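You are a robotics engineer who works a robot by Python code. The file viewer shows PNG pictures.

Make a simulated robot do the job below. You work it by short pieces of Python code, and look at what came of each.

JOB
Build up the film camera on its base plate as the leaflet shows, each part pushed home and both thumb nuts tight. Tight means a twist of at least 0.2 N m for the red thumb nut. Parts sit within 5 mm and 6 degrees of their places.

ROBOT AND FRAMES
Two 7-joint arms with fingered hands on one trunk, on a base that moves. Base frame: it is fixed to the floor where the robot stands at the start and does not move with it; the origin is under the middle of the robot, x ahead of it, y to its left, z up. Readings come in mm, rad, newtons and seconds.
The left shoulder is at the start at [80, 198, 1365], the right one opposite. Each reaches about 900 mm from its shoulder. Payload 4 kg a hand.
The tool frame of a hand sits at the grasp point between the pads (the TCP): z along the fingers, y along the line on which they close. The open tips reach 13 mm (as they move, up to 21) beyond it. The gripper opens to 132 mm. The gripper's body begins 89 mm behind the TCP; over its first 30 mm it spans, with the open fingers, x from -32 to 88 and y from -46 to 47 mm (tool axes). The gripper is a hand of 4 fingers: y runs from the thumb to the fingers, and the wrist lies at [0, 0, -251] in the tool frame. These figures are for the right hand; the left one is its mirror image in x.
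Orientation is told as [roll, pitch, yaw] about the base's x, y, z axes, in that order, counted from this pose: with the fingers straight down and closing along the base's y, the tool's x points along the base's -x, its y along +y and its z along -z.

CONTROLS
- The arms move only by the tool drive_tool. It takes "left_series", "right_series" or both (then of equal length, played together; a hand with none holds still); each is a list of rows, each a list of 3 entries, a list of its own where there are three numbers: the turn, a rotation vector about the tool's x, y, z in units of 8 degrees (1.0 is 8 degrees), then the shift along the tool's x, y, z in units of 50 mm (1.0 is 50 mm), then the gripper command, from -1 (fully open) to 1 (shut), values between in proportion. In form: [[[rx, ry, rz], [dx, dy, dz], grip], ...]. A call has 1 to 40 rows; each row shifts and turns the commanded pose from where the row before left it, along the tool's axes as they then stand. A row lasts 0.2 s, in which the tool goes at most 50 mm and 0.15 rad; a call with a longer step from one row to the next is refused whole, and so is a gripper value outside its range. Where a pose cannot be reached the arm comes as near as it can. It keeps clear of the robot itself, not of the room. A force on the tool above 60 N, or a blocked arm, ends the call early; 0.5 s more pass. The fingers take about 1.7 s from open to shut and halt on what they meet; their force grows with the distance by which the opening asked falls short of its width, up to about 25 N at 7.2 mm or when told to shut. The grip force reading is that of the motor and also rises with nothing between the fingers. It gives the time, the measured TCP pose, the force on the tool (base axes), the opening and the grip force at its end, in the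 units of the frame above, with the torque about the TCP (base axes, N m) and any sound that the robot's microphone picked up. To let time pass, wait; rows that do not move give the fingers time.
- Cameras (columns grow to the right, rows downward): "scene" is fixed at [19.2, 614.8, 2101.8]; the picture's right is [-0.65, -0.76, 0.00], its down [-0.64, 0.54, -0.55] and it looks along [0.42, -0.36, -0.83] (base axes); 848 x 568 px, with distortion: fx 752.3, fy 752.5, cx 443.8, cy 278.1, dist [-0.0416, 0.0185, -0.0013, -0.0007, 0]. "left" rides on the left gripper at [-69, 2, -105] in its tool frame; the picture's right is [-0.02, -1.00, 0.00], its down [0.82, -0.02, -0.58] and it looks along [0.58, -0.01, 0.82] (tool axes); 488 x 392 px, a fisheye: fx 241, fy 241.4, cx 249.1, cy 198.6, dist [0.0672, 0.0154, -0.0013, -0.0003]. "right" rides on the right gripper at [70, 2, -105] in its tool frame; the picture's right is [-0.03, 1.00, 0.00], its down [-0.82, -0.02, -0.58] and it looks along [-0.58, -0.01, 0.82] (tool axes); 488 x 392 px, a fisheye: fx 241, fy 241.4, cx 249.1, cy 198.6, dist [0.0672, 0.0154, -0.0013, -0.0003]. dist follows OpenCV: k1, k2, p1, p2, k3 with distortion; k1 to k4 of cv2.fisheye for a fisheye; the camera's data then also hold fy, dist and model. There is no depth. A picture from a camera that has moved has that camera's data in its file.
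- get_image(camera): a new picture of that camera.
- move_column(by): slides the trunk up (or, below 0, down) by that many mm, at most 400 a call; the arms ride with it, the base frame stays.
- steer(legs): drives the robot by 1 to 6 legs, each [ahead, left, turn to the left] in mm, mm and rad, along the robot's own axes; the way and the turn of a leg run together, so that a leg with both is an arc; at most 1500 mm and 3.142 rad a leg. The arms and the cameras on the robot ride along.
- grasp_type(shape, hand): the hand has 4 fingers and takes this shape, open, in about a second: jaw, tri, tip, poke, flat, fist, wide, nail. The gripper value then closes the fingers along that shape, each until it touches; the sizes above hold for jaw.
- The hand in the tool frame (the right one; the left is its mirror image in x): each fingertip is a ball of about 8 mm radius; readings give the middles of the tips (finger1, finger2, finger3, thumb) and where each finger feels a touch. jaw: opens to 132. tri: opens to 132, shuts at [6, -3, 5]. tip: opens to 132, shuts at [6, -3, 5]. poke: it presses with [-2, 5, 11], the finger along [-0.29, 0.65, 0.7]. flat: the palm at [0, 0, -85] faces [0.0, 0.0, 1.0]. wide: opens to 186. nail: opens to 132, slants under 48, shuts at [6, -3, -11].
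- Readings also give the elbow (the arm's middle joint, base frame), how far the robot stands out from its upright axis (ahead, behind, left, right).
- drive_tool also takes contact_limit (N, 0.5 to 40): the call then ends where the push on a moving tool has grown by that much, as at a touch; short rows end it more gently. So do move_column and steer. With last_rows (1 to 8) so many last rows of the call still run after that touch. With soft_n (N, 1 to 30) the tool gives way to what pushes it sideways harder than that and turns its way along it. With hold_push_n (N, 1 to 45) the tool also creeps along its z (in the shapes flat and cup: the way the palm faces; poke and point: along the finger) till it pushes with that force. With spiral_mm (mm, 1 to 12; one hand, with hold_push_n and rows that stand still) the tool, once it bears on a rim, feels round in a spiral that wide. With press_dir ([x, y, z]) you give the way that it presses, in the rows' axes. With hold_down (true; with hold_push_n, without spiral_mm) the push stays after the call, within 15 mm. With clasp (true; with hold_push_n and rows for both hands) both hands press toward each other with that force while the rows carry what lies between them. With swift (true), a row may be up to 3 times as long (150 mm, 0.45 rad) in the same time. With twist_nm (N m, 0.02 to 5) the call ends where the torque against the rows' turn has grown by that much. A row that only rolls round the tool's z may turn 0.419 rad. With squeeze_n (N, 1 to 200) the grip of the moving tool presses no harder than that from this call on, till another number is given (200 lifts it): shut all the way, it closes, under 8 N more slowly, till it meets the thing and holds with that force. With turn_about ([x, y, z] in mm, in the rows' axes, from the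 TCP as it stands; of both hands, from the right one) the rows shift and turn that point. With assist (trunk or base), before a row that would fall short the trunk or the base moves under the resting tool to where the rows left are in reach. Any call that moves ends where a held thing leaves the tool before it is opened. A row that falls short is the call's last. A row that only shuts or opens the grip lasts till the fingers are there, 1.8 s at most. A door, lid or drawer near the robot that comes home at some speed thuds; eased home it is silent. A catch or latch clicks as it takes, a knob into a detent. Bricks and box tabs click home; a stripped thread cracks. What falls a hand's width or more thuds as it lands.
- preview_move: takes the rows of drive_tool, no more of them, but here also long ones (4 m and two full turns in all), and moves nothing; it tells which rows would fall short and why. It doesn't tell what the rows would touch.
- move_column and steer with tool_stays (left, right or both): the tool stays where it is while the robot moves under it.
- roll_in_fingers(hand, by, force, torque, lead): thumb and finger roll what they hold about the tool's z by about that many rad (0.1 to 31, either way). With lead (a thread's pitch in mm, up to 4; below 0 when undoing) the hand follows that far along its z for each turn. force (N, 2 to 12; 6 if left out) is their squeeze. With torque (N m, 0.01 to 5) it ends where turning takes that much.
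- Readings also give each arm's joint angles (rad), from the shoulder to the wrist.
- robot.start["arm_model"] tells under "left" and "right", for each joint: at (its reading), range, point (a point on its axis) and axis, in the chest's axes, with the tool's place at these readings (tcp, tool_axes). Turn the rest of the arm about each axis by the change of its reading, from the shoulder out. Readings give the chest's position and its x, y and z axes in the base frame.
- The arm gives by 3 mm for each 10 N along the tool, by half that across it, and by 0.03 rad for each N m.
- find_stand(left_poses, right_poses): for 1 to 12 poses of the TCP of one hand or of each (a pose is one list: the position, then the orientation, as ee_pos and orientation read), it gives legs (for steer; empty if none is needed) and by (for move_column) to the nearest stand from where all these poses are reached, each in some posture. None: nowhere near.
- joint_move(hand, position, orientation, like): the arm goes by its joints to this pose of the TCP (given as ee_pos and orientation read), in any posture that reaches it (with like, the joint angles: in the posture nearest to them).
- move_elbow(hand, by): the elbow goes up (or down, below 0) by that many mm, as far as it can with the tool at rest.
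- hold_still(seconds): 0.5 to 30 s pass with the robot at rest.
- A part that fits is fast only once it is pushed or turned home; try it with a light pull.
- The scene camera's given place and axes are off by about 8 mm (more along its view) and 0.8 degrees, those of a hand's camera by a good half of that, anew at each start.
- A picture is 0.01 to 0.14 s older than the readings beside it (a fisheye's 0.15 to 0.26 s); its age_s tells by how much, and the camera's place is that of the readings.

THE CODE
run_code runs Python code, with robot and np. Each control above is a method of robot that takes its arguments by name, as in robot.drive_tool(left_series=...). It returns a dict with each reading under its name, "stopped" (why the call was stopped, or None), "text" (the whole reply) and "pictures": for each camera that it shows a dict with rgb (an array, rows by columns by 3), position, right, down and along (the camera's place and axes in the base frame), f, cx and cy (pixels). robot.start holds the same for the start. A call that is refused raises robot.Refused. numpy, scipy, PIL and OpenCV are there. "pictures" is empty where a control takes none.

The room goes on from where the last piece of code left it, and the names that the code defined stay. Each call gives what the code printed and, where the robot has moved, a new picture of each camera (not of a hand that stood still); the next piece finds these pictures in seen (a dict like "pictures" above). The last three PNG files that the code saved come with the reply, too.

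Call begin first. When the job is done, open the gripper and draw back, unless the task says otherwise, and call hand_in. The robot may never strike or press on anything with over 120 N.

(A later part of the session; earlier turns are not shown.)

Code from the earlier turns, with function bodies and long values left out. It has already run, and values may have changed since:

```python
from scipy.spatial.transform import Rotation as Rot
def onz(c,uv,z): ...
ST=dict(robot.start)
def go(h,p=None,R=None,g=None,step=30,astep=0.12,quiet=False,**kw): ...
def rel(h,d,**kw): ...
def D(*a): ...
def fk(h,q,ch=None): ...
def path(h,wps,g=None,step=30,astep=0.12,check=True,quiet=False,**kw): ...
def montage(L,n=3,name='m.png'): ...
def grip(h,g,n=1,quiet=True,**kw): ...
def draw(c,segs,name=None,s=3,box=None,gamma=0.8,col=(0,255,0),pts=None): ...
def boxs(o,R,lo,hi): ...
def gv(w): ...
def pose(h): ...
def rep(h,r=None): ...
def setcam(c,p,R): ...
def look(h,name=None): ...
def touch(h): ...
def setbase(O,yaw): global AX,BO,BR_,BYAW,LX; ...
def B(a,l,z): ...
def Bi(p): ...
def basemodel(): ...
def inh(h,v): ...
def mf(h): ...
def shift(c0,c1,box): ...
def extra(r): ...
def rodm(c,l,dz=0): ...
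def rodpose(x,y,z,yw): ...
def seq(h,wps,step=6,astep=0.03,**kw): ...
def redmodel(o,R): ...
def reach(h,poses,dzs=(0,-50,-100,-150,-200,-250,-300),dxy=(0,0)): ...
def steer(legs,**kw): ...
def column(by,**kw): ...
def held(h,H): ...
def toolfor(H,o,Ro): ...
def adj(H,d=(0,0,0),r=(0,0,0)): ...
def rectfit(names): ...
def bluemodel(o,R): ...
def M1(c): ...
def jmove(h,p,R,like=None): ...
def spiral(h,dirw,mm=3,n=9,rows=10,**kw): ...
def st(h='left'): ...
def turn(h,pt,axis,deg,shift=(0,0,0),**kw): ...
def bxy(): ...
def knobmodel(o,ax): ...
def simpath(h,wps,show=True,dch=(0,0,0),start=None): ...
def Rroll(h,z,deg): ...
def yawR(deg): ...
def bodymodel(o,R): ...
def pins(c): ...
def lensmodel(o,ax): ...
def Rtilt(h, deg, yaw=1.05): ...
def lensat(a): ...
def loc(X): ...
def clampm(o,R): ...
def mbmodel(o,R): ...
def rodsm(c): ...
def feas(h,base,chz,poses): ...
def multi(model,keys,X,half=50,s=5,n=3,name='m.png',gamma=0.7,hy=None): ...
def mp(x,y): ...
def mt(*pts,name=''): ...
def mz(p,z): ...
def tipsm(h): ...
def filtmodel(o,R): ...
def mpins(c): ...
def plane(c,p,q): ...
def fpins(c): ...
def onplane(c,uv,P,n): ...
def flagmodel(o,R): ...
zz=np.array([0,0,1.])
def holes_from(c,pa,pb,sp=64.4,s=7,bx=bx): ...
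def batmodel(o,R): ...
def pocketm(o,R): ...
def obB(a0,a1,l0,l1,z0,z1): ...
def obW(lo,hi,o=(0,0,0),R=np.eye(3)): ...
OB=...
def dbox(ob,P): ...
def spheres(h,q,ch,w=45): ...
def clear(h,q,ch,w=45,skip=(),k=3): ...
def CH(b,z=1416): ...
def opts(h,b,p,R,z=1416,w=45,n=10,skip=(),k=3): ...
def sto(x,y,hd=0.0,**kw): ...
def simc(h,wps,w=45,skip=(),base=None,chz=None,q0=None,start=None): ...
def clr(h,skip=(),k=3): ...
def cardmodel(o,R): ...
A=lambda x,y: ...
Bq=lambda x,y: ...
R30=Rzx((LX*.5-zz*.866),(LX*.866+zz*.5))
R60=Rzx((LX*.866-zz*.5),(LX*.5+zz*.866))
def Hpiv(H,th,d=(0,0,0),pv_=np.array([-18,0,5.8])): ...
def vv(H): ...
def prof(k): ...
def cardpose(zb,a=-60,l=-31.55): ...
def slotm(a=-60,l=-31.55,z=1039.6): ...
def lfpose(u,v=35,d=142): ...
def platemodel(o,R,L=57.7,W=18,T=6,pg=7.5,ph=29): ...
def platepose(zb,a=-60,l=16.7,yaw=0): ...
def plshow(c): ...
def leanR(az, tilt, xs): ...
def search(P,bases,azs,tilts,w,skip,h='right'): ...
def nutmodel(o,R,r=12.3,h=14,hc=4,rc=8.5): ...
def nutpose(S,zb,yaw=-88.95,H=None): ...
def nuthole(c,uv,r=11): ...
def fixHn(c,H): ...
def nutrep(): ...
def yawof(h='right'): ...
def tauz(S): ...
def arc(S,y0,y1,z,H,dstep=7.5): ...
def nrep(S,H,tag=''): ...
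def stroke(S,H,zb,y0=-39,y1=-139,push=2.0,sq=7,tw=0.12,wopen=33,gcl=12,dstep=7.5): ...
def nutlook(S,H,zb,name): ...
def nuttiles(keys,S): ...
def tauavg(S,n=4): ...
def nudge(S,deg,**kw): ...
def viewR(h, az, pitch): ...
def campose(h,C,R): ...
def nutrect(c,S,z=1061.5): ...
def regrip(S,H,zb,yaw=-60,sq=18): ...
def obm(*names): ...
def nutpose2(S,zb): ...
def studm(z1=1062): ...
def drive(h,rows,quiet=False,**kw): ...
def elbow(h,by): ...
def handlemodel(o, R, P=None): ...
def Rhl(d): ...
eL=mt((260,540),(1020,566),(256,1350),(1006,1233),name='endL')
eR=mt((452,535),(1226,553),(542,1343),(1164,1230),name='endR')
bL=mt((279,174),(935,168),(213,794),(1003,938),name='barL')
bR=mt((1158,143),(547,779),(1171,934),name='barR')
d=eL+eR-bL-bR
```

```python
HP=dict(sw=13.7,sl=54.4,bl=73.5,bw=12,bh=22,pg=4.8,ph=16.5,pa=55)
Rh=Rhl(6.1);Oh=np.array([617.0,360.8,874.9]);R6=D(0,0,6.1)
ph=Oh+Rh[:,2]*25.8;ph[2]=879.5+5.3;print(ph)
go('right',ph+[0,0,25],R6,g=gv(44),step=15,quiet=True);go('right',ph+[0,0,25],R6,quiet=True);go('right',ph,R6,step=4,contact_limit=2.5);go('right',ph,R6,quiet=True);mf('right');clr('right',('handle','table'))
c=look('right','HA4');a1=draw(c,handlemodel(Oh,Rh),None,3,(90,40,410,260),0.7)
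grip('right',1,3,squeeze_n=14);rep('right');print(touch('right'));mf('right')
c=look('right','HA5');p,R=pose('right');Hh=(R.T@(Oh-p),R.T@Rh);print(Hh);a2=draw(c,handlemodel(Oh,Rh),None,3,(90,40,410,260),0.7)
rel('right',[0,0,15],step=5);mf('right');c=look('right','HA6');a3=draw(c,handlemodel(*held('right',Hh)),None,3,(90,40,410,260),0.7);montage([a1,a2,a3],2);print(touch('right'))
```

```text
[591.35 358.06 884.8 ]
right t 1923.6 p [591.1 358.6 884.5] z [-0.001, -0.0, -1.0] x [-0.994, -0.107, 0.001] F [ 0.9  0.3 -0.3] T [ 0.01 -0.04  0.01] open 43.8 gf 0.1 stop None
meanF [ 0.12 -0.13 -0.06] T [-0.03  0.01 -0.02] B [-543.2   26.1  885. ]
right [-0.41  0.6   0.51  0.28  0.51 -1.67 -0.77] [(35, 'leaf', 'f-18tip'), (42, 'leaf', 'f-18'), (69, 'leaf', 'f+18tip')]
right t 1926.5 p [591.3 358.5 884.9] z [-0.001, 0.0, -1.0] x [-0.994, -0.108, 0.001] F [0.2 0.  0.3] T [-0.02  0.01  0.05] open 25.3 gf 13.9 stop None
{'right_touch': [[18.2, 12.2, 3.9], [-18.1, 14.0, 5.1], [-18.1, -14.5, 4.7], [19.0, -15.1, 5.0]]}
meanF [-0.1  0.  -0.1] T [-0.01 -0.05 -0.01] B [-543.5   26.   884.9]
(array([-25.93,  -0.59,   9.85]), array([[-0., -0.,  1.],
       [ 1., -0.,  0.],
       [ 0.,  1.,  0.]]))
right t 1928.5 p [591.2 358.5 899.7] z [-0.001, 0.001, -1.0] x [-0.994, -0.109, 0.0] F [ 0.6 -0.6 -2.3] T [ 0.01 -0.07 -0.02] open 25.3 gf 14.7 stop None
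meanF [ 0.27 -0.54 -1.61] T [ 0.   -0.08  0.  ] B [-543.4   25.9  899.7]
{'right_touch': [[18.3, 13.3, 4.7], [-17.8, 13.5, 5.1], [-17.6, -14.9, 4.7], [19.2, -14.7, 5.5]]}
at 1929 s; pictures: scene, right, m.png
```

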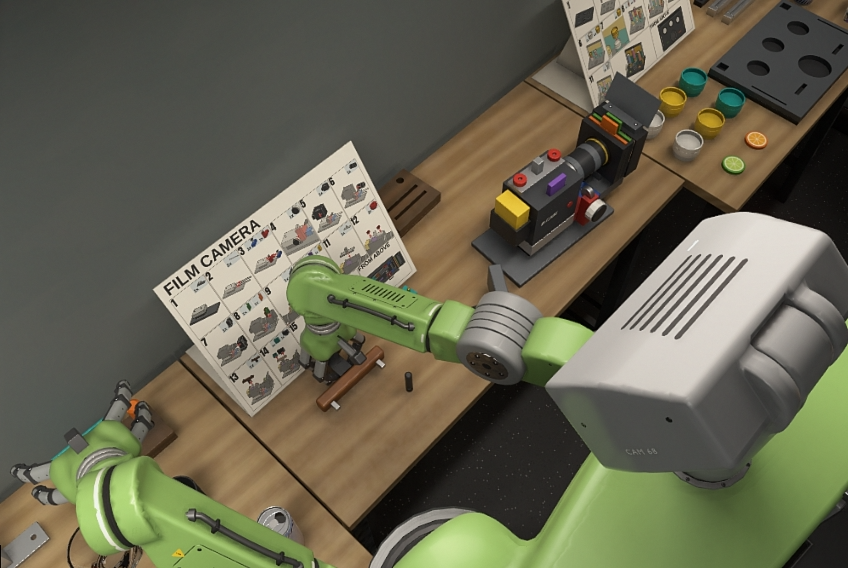

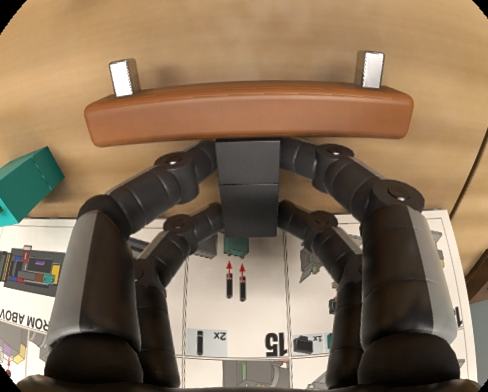

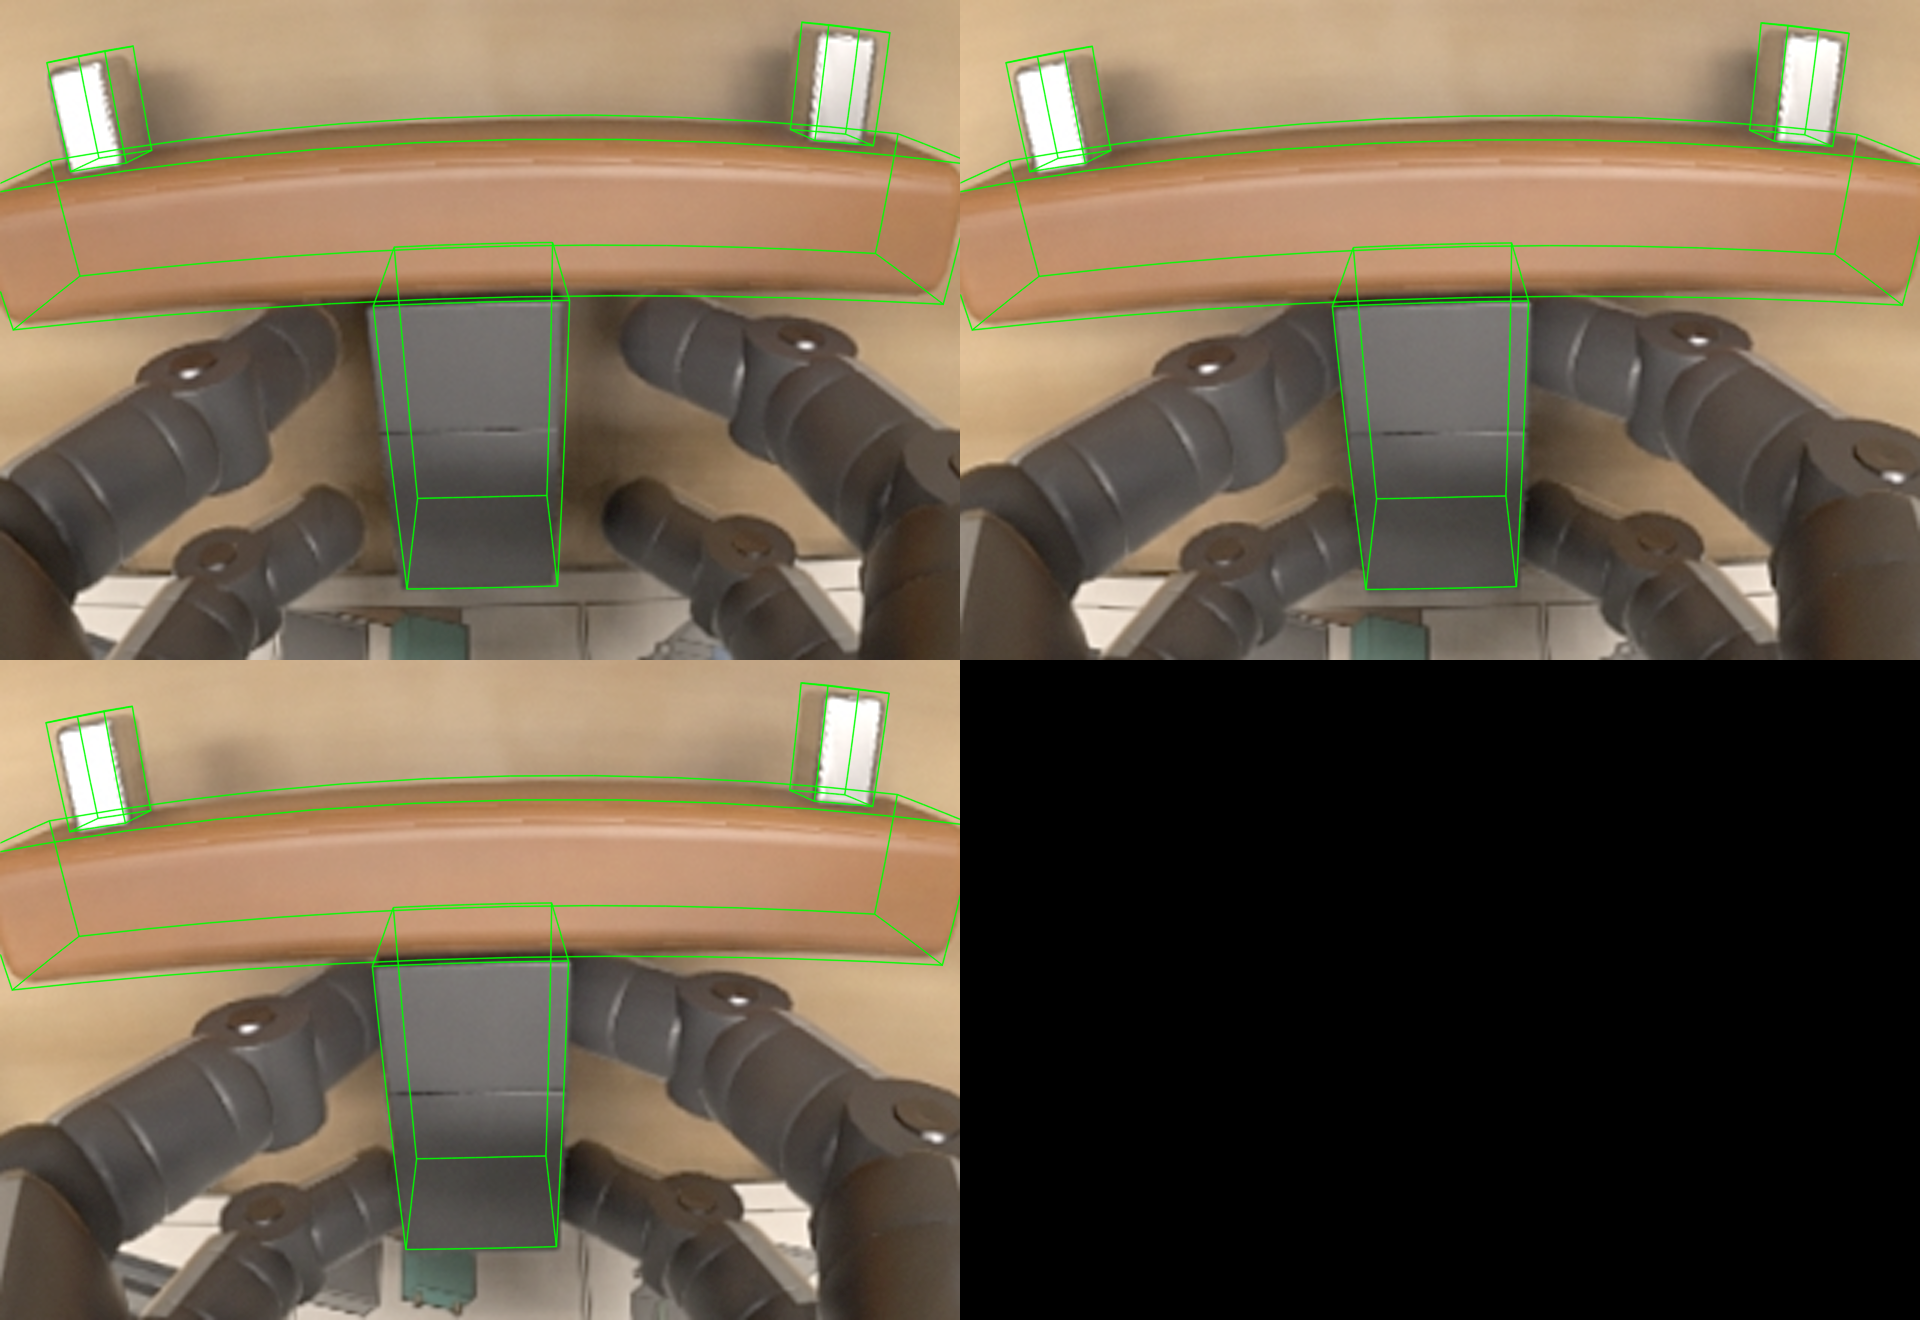

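```python
Hh=(Hh[0]+[0,0.3,0],Hh[1]);del OB['handle']
W=[((585,357,1000),R6),((595,350,1110),D(0,0,-10))];simc('right',W,26);path('right',W,step=25);print(touch('right'))
sto(-80,60);clr('left');clr('right')
W=[((520,60,1115),D(0,0,-70)),((520,50,1115),D(0,0,-130)),((525,20,1130),R30),((525,-30,1140),R60)]
simc('right',W,26)
```

```text
[-0.41  0.42  0.96  0.27  0.68 -2.04 -0.59] err 0.0 m6 1.84 [(60, 'leaf', 'f-18tip'), (60, 'table', 'f+18tip'), (60, 'table', 'f-18tip')]
[-0.39  0.55  1.16  0.09  0.82 -2.27 -0.19] err 0.0 m6 2.13 [(112, 'leaf', 'f-18tip'), (118, 'leaf', 'f-18'), (139, 'ant2', 'f+18tip')]
right t 1931.9 p [ 594.9  350.  1110.1] z [0.001, 0.0, -1.0] x [-0.985, 0.174, -0.001] F [ 0.4 -0.3 -2.2] T [ 0.   -0.05  0.  ] open 24.9 gf 14.3 stop None
{'right_touch': [[18.3, 14.5, 5.3], [-18.3, 12.8, 4.9], [-18.3, -15.5, 4.4], [19.7, -14.3, 4.8]]}
base [-78.4, 59.6, -0.004] chest [-75.9, 58.2, 1412.0] stop None
left t 1934.5 p [ 471.   447.6 1228.3] z [0.752, 0.092, -0.652] x [0.649, 0.071, 0.758] F [ 0.1 -0.4 -0.2] T [0.01 0.02 0.02] open 130.6 gf 0.2 stop None
right t 1934.5 p [ 513.7   71.4 1112.1] z [0.004, 0.003, -1.0] x [-0.985, 0.172, -0.003] F [-0.1 -0.4 -1.3] T [ 0.01 -0.03  0.02] open 24.9 gf 13.7 stop None
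left [ 0.55 -0.56  1.59  1.28  0.88 -1.81 -1.32] [(238, 'can', 'f-18tip'), (243, 'can', 'f-18'), (256, 'can', 'cam')]
right [-0.4   0.52  1.11  0.23  0.87 -2.35 -0.14] [(91, 'bat', 'f-18tip'), (97, 'bat', 'f-18'), (104, 'bat', 'f+18tip')]
[-0.37  0.57  1.16  0.06  0.81 -2.26  0.83] err 0.0 m6 2.25 [(88, 'bat', 'f-18tip'), (97, 'bat', 'f-18'), (107, 'bat', 'f+18tip')]
[-0.36  0.55  1.19  0.06  0.82 -2.26  1.87] err 0.0 m6 2.26 [(79, 'bat', 'f-18tip'), (90, 'bat', 'f-18'), (96, 'bat', 'f+18tip')]
[-0.38 -0.22  1.63  0.58  0.39 -1.81  2.46] err 0.0 m6 1.81 [(76, 'bat', 'f-18tip'), (89, 'bat', 'f-18'), (90, 'bat', 'f+18tip')]
[-0.34 -0.75  1.49  1.19 -0.04 -1.1   2.23] err 0.0 m6 1.10 [(72, 'card', 'f-18tip'), (74, 'bat', 'f-18tip'), (75, 'nutR', 'f-18tip')]
at 1934 s; pictures: scene, right, left
```

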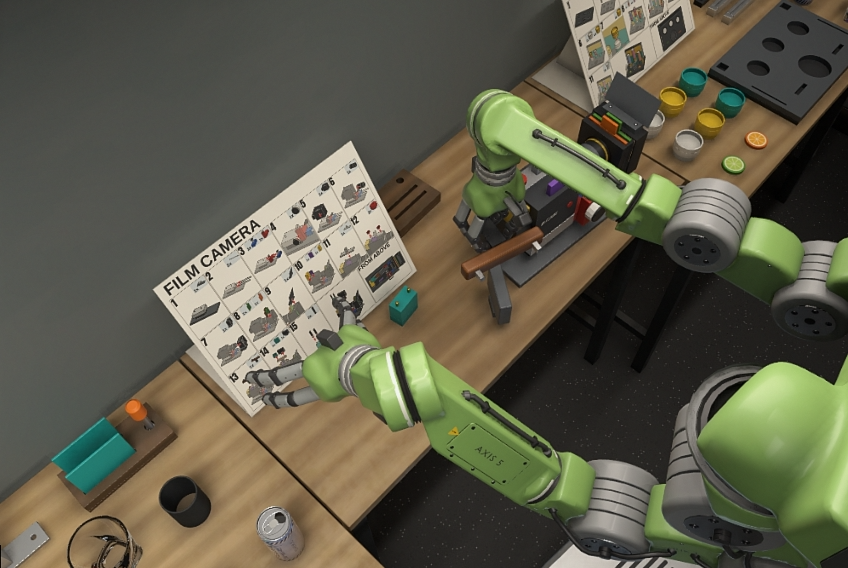

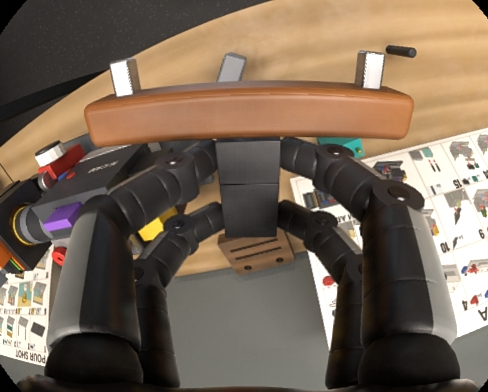

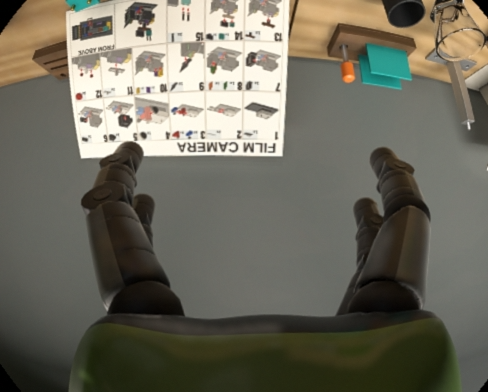

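```python
path('right',W,step=22);print(touch('right'))
column(-120,tool_stays='right');clr('right');clr('left')
Rhf=np.column_stack([AX,LX,zz]);print(np.round(Rhf@Hh[1].T,2))
PG=np.array([-60.1,17.6])
def hpose(zb,a=None,l=None): return toolfor(Hh,B(PG[0] if a is None else a,PG[1] if l is None else l,zb),Rhf)
W=[hpose(1105,l=-20),hpose(1100,l=35),hpose(1082,l=45)];simc('right',W+[hpose(1082),hpose(1048)],26,('peg',))
```

```text
right t 1941.3 p [ 525.3  -28.3 1138.6] z [0.864, 0.022, -0.502] x [0.502, 0.009, 0.865] F [-0.1  0.2 -2.4] T [-0.03  0.05  0.02] open 24.5 gf 13.4 stop None
{'right_touch': [[17.7, 14.8, 5.2], [-18.5, 13.5, 4.7], [-19.6, -15.3, 4.6], [19.6, -14.3, 4.7]]}
chest [-75.5, 61.9, 1277.0] stop None
left t 1943.6 p [ 471.2  448.5 1109.2] z [0.751, 0.091, -0.654] x [0.65, 0.072, 0.757] F [ 0.4  0.  -0.2] T [ 0.02 -0.01  0.02] open 130.6 gf 0.1 stop None
right t 1943.6 p [ 526.   -28.1 1139.7] z [0.864, 0.022, -0.503] x [0.503, 0.008, 0.864] F [-0.3  0.5 -0.8] T [0.02 0.03 0.  ] open 24.5 gf 13.8 stop None
right [-0.33 -0.58  1.66  1.23  0.17 -1.53  2.26] [(73, 'card', 'f-18tip'), (75, 'bat', 'f-18tip'), (75, 'body', 'f-18tip')]
left [ 0.55 -0.56  1.65  1.23  0.89 -1.83 -1.3 ] [(131, 'can', 'f-18'), (131, 'can', 'f-18tip'), (145, 'can', 'cam')]
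[[-0.    0.02  1.  ]
 [ 0.   -1.    0.02]
 [ 1.    0.    0.  ]]
[-0.03 -0.71  1.22  1.54  0.13 -0.56  1.72] err 0.0 m6 0.56 [(38, 'card', 'f-18'), (39, 'card', 'f-18tip'), (51, 'nutF', 'f-18tip')]
[-0.03 -0.49  1.19  1.33  0.13 -0.53  1.71] err 0.0 m6 0.53 [(31, 'card', 'f-18'), (33, 'nutR', 'f-18'), (34, 'nutF', 'f-18')]
[-0.03 -0.45  1.15  1.28  0.11 -0.47  1.69] err 0.0 m6 0.47 [(15, 'card', 'f-18'), (15, 'nutF', 'f-18'), (15, 'nutR', 'f-18')]
[-0.03 -0.56  1.17  1.38  0.11 -0.48  1.7 ] err 0.0 m6 0.48 [(16, 'card', 'f-18'), (16, 'nutF', 'f-18'), (16, 'nutR', 'f-18')]
[-0.03 -0.56  1.1   1.35  0.09 -0.38  1.67] err 0.0 m6 0.38 [(1, 'nutF', 'f-18'), (1, 'nutR', 'f-18'), (2, 'tplate', 'f-18')]
at 1944 s; pictures: scene, right, left
```

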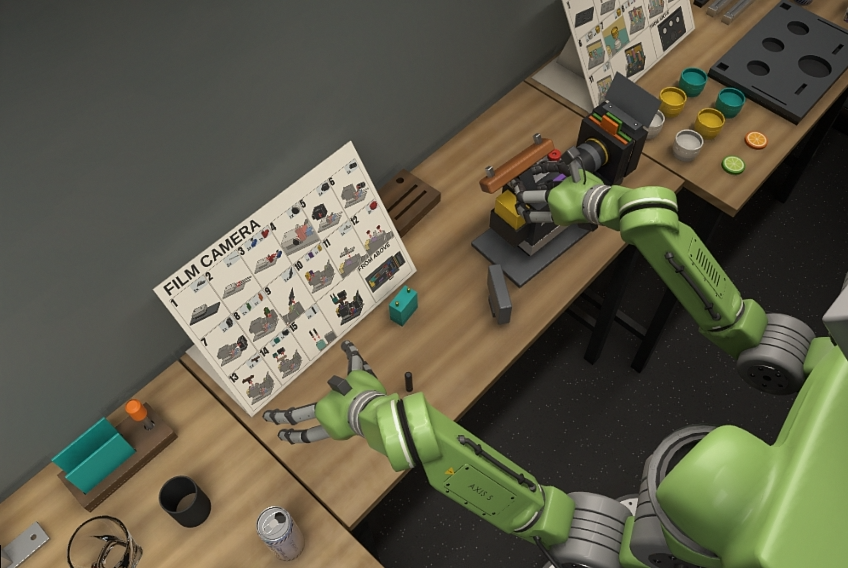

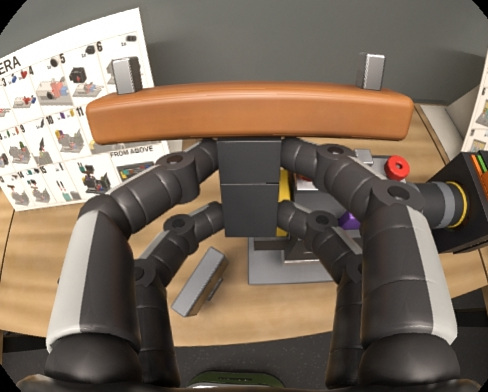

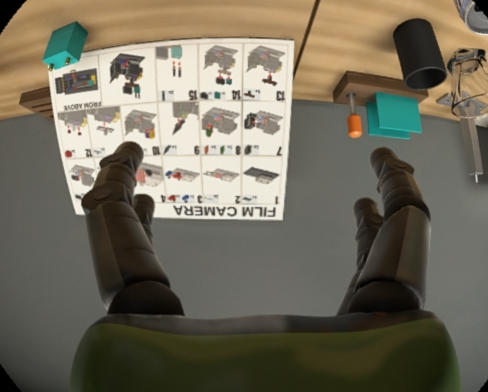

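```python
path('right',W,step=20);go('right',*W[-1],quiet=True);c=look('right','HA7')
def pegm(): return boxs(B(PG[0],PG[1],1047.8),Rhf,(-7.5,-7.5,0),(7.5,7.5,27))+boxs(B(PG[0],PG[1],1047.8),Rhf,(-57.7,-18,-7.3),(57.7,18,0))
draw(c,pegm()+handlemodel(*held('right',Hh)),'a.png',6,(160,170,350,330),0.7)
for az,pit,C in[(-80,22,(560,135,1078)),(-70,22,(520,125,1078)),(-89,22,(592,135,1078))]:
    P=campose('left',C,viewR('left',az,pit));print(az,pit,np.round(P[0]))
    q=simc('left',[((520,300,1130),viewR('left',-30,35)),(P[0]+[0,60,20],P[1]),P],60);print(np.round(fk('left',q)[2][2:6]).tolist())
```

```text
right t 1946.1 p [ 609.7 -124.5 1108.3] z [1.0, 0.016, 0.002] x [-0.002, 0.005, 1.0] F [-0.3  0.3 -2.3] T [-0.01 -0.01  0.  ] open 24.2 gf 14.2 stop None
-80 22 [ 583.   14. 1103.]
[ 0.41 -0.33  1.59  1.04  1.34 -1.93 -1.58] err 0.0 m6 1.88 [(154, 'can', 'f-18'), (155, 'can', 'cam'), (162, 'can', 'f-18tip')]
[ 0.09  0.45  1.03  0.45  1.84 -1.99 -2.12] err 0.0 m6 1.93 [(107, 'bat', 'f-18tip'), (120, 'bat', 'f+18tip'), (123, 'bat', 'f-18')]
[-0.02  0.42  1.    0.49  1.72 -1.84 -2.17] err 0.0 m6 1.84 [(49, 'bat', 'f-18tip'), (63, 'bat', 'f-18'), (73, 'bat', 'f+18tip')]
[[72.0, 256.0, 1120.0], [243.0, 252.0, 1130.0], [347.0, 249.0, 1128.0], [543.0, 244.0, 1197.0]]
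-70 22 [ 564.   10. 1103.]
[ 0.41 -0.33  1.59  1.04  1.34 -1.93 -1.58] err 0.0 m6 1.88 [(154, 'can', 'f-18'), (155, 'can', 'cam'), (162, 'can', 'f-18tip')]
[ 0.07  0.14  1.22  0.69  1.68 -1.83 -2.01] err 0.0 m6 1.83 [(99, 'bat', 'f-18tip'), (114, 'bat', 'f+18tip'), (114, 'bat', 'f-18')]
[-0.05  0.12  1.18  0.72  1.55 -1.68 -2.06] err 0.0 m6 1.68 [(44, 'bat', 'f-18tip'), (58, 'bat', 'f-18'), (71, 'bat', 'f+18tip')]
[[23.0, 257.0, 1107.0], [194.0, 246.0, 1097.0], [298.0, 240.0, 1107.0], [484.0, 229.0, 1197.0]]
-89 22 [ 596.   12. 1103.]
[ 0.41 -0.33  1.59  1.04  1.34 -1.93 -1.58] err 0.0 m6 1.88 [(154, 'can', 'f-18'), (155, 'can', 'cam'), (162, 'can', 'f-18tip')]
[ 0.09  0.76  0.77  0.27  1.94 -2.12 -2.22] err 0.0 m6 1.95 [(110, 'bat', 'f-18tip'), (122, 'bat', 'f+18tip'), (127, 'bat', 'f-18')]
[-0.02  0.73  0.74  0.32  1.83 -1.97 -2.28] err 0.0 m6 1.97 [(52, 'bat', 'f-18tip'), (67, 'bat', 'f-18'), (74, 'bat', 'f+18tip')]
[[116.0, 255.0, 1149.0], [286.0, 252.0, 1167.0], [389.0, 249.0, 1153.0], [592.0, 245.0, 1197.0]]
at 1947 s; pictures: scene, right, a.png
```

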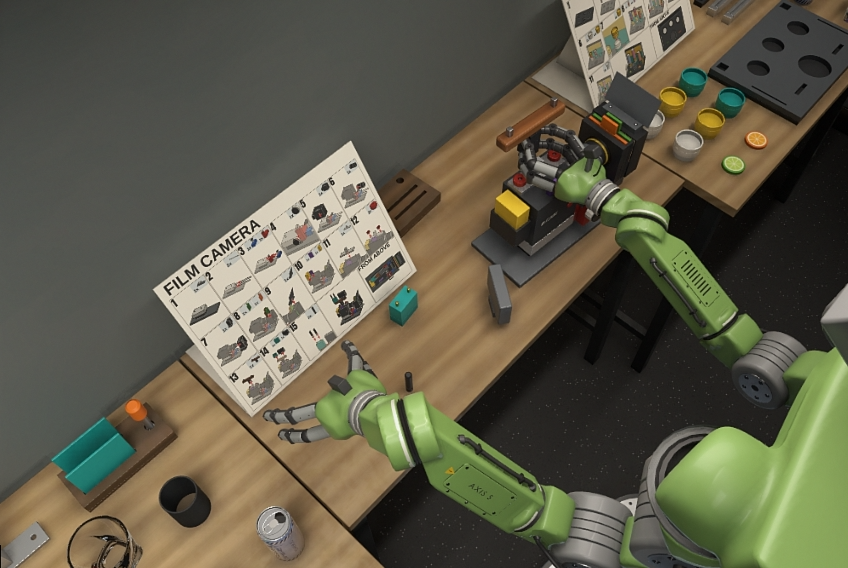

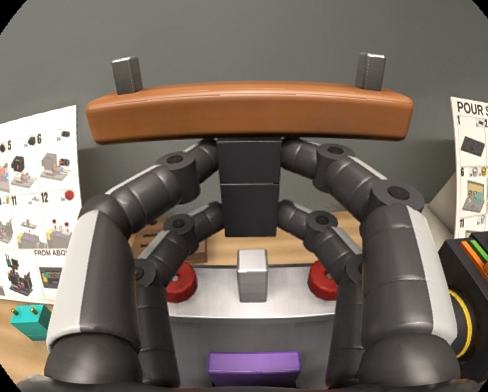

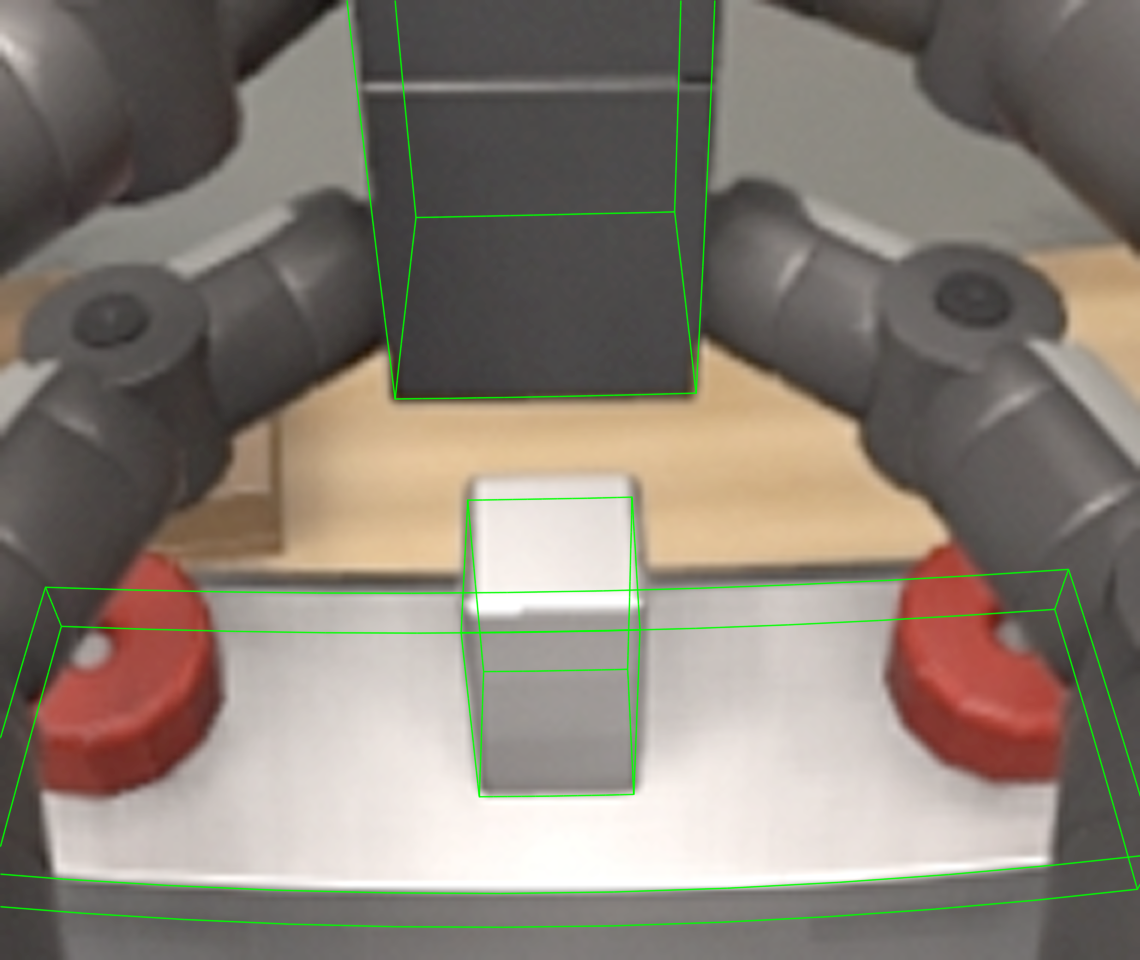

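```python
P=campose('left',(592,135,1078),viewR('left',-89,22))
path('left',[((520,300,1130),viewR('left',-30,35)),(P[0]+[0,60,20],P[1]),P],g=gv(100));clr('left')
def pegm(): return boxs(B(PG[0],PG[1],1047.8),Rhf,(-8,-8,0),(8,8,30))+boxs(B(PG[0],PG[1],1047.8),Rhf,(-57.7,-18,-7.3),(57.7,18,0))
PG=np.array([-60.0,17.7])
path('right',[hpose(1085,l=30),hpose(1083)],step=10,quiet=True);go('right',*hpose(1082),quiet=True)
def hshow(n):
    c=look('right','HA%d'%n);cl=look('left','HL%d'%n);o,Ro=held('right',Hh);print(np.round(Bi(o),2),np.round(np.degrees(Rot.from_matrix(Rhf.T@Ro).as_rotvec()),2),ST['right_force'],ST['right_wrist_torque'])
    M=pegm()+handlemodel(o,Ro)
    multi(lambda c:[],[c,cl],B(PG[0],PG[1],1078),half=40,hy=45,s=10,n=2,name='m1.png');multi(M,[c,cl],B(PG[0],PG[1],1078),half=40,hy=45,s=10,n=2,name='m2.png')
hshow(8)
```

```text
left t 1951.8 p [ 598.    12.8 1103.2] z [0.018, -0.927, -0.374] x [0.007, -0.374, 0.927] F [0.3 0.3 0.2] T [ 0.01 -0.01  0.03] open 96.0 gf 0.1 stop None
left [-0.01  0.73  0.73  0.36  1.85 -2.   -2.24] [(53, 'bat', 'f-18tip'), (68, 'bat', 'f-18'), (75, 'bat', 'f+18tip')]
[ -59.96   17.83 1081.56] [ 0.02 -0.06 -0.06] [0.5, -0.5, -2.2] [0.01, 0.02, 0.0]
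at 1955 s; pictures: scene, right, left, m1.png, m2.png
```

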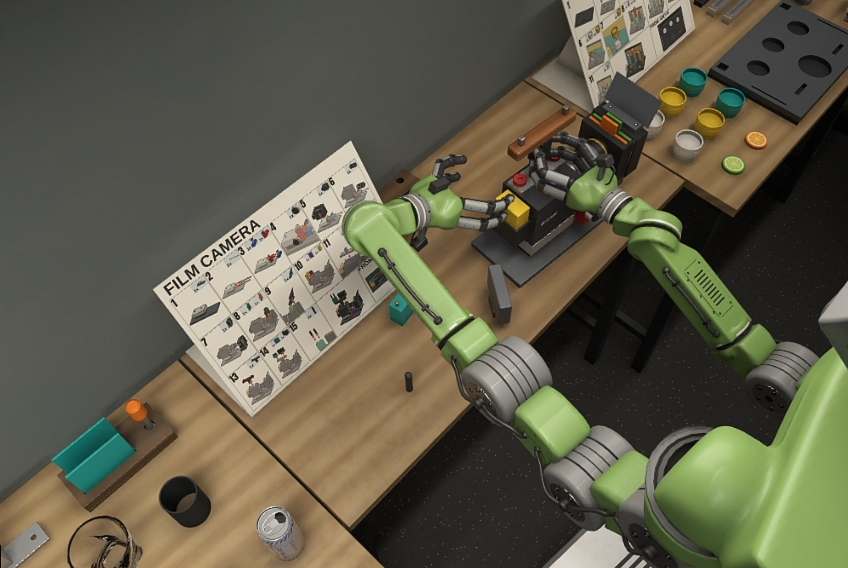

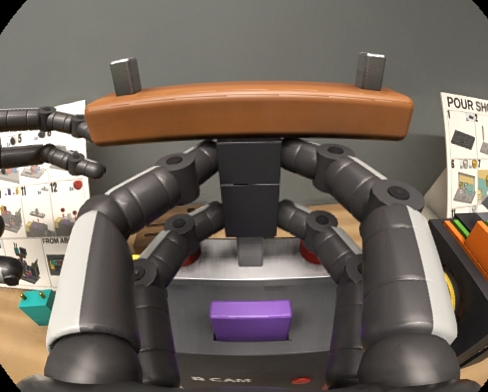

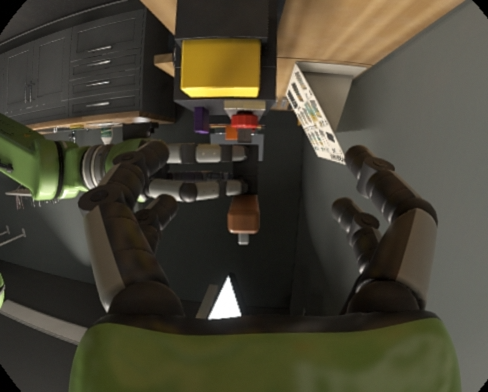

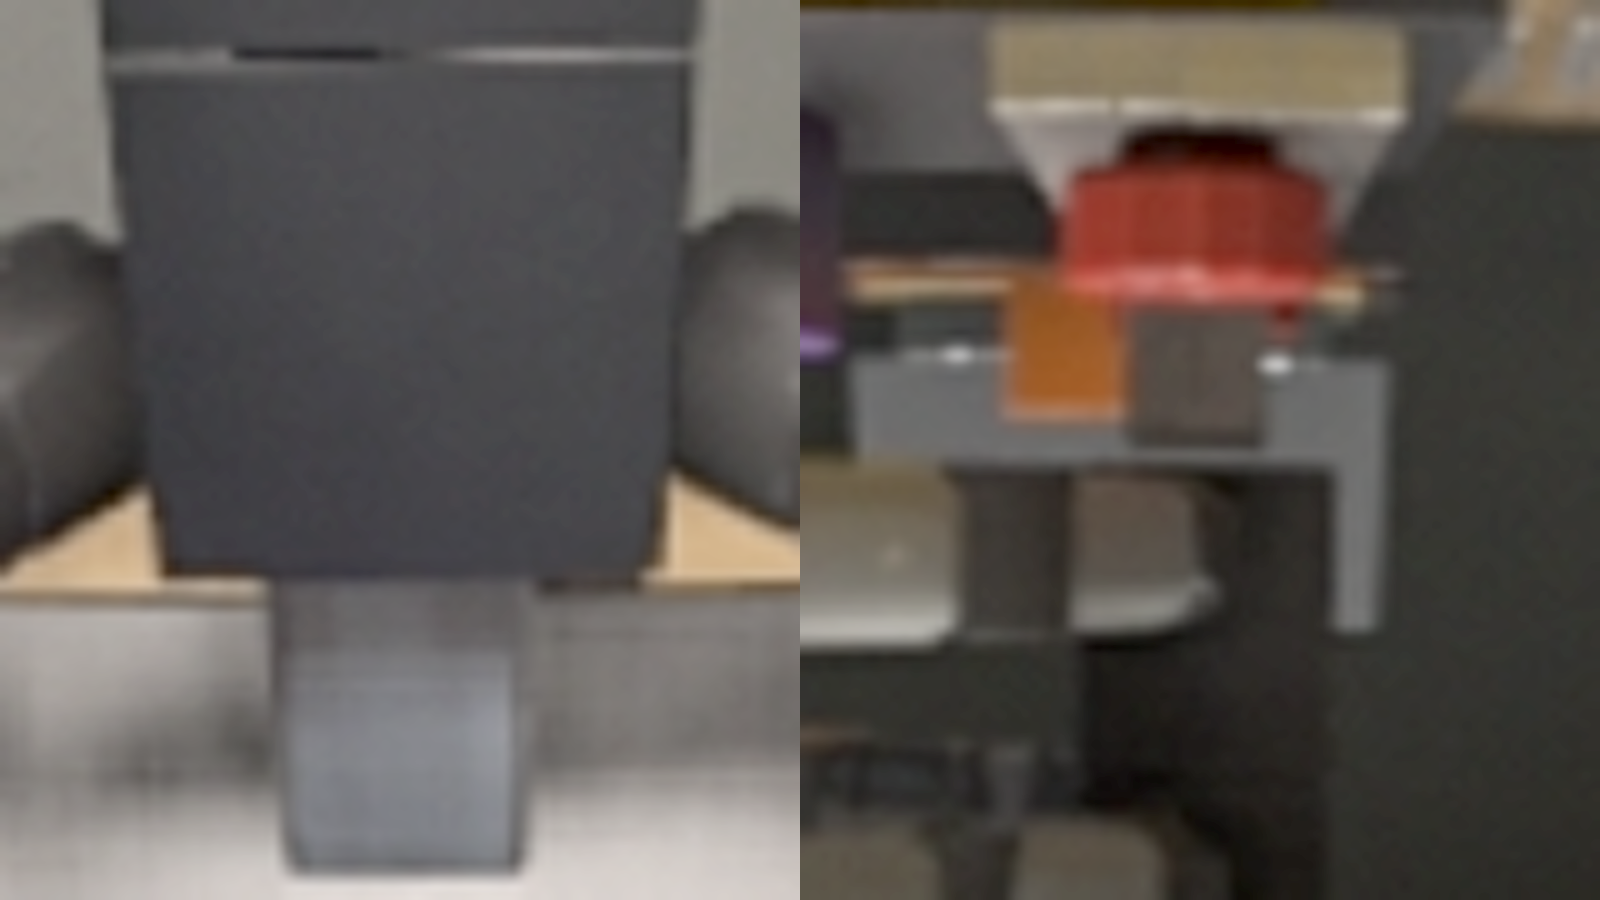

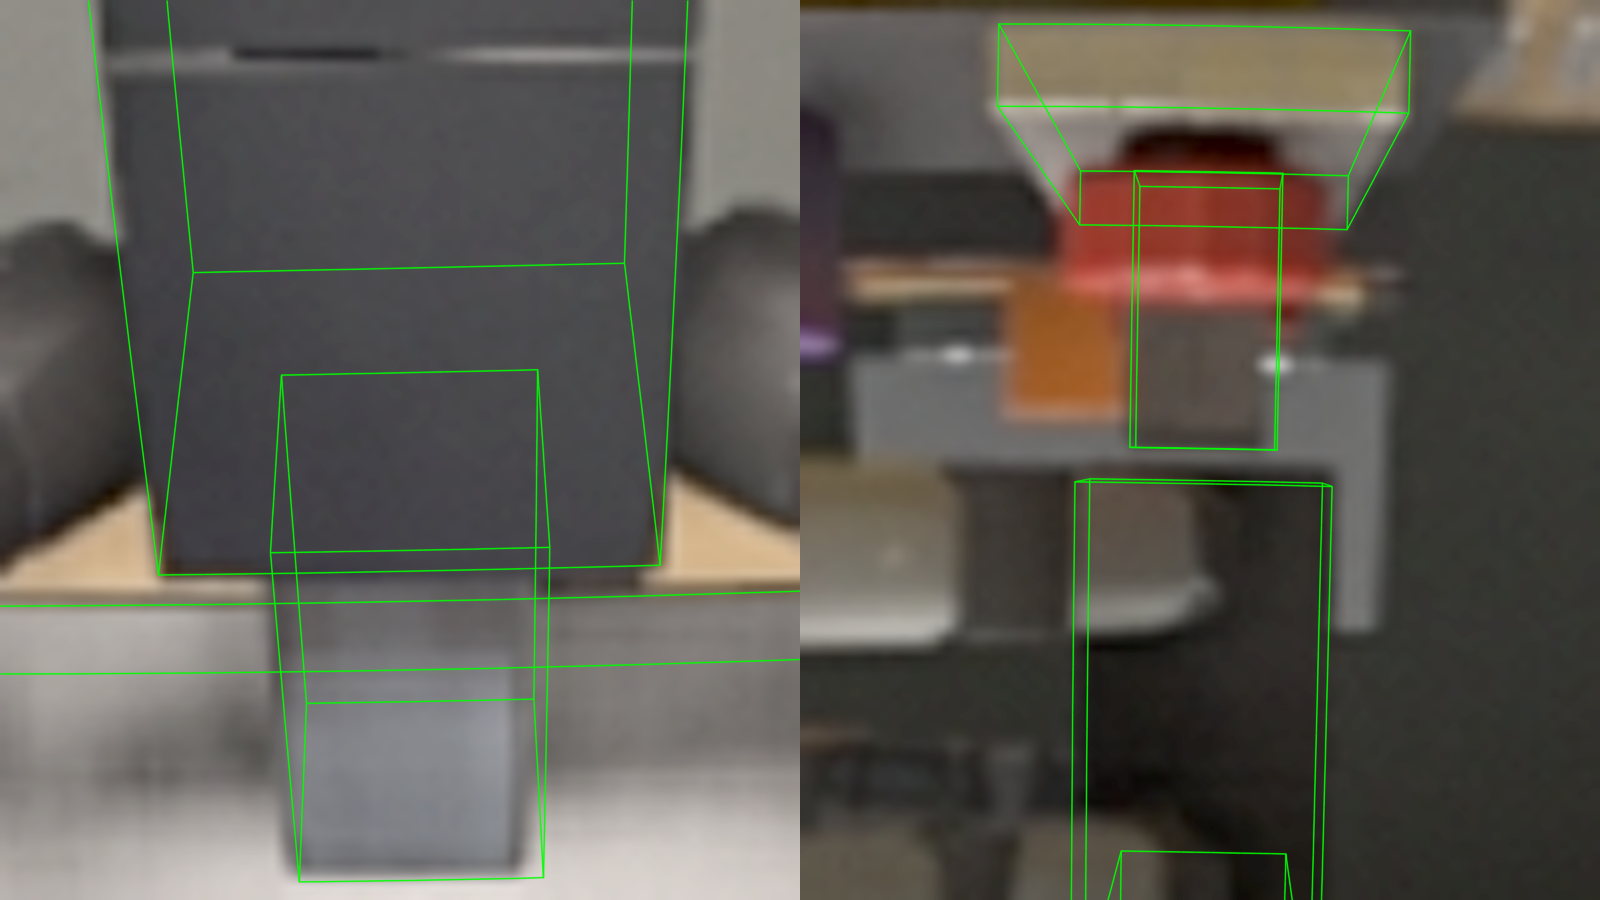

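```python
ha,hl=PG[0]-0.95,PG[1]-1.1
go('right',*hpose(1081,ha,hl),quiet=True)
go('right',*hpose(1062,ha,hl),step=1.5,contact_limit=3);mf('right');hshow(9)
```

```text
right t 1958.2 p [ 580.8 -124.6 1087.9] z [1.0, 0.017, 0.001] x [-0.001, 0.003, 1.0] F [ 0.3  0.7 -1. ] T [-0.02 -0.01 -0.03] open 25.5 gf 14.1 stop None
meanF [-0.16  0.03 -1.3 ] T [-0.02  0.01  0.01] B [ -60.6    6.6 1087.9]
[ -60.7    16.43 1061.88] [ 0.02 -0.06 -0.05] [-0.1, -0.2, -2.4] [0.01, 0.01, 0.02]
at 1960 s; pictures: scene, right, m1.png, m2.png
```

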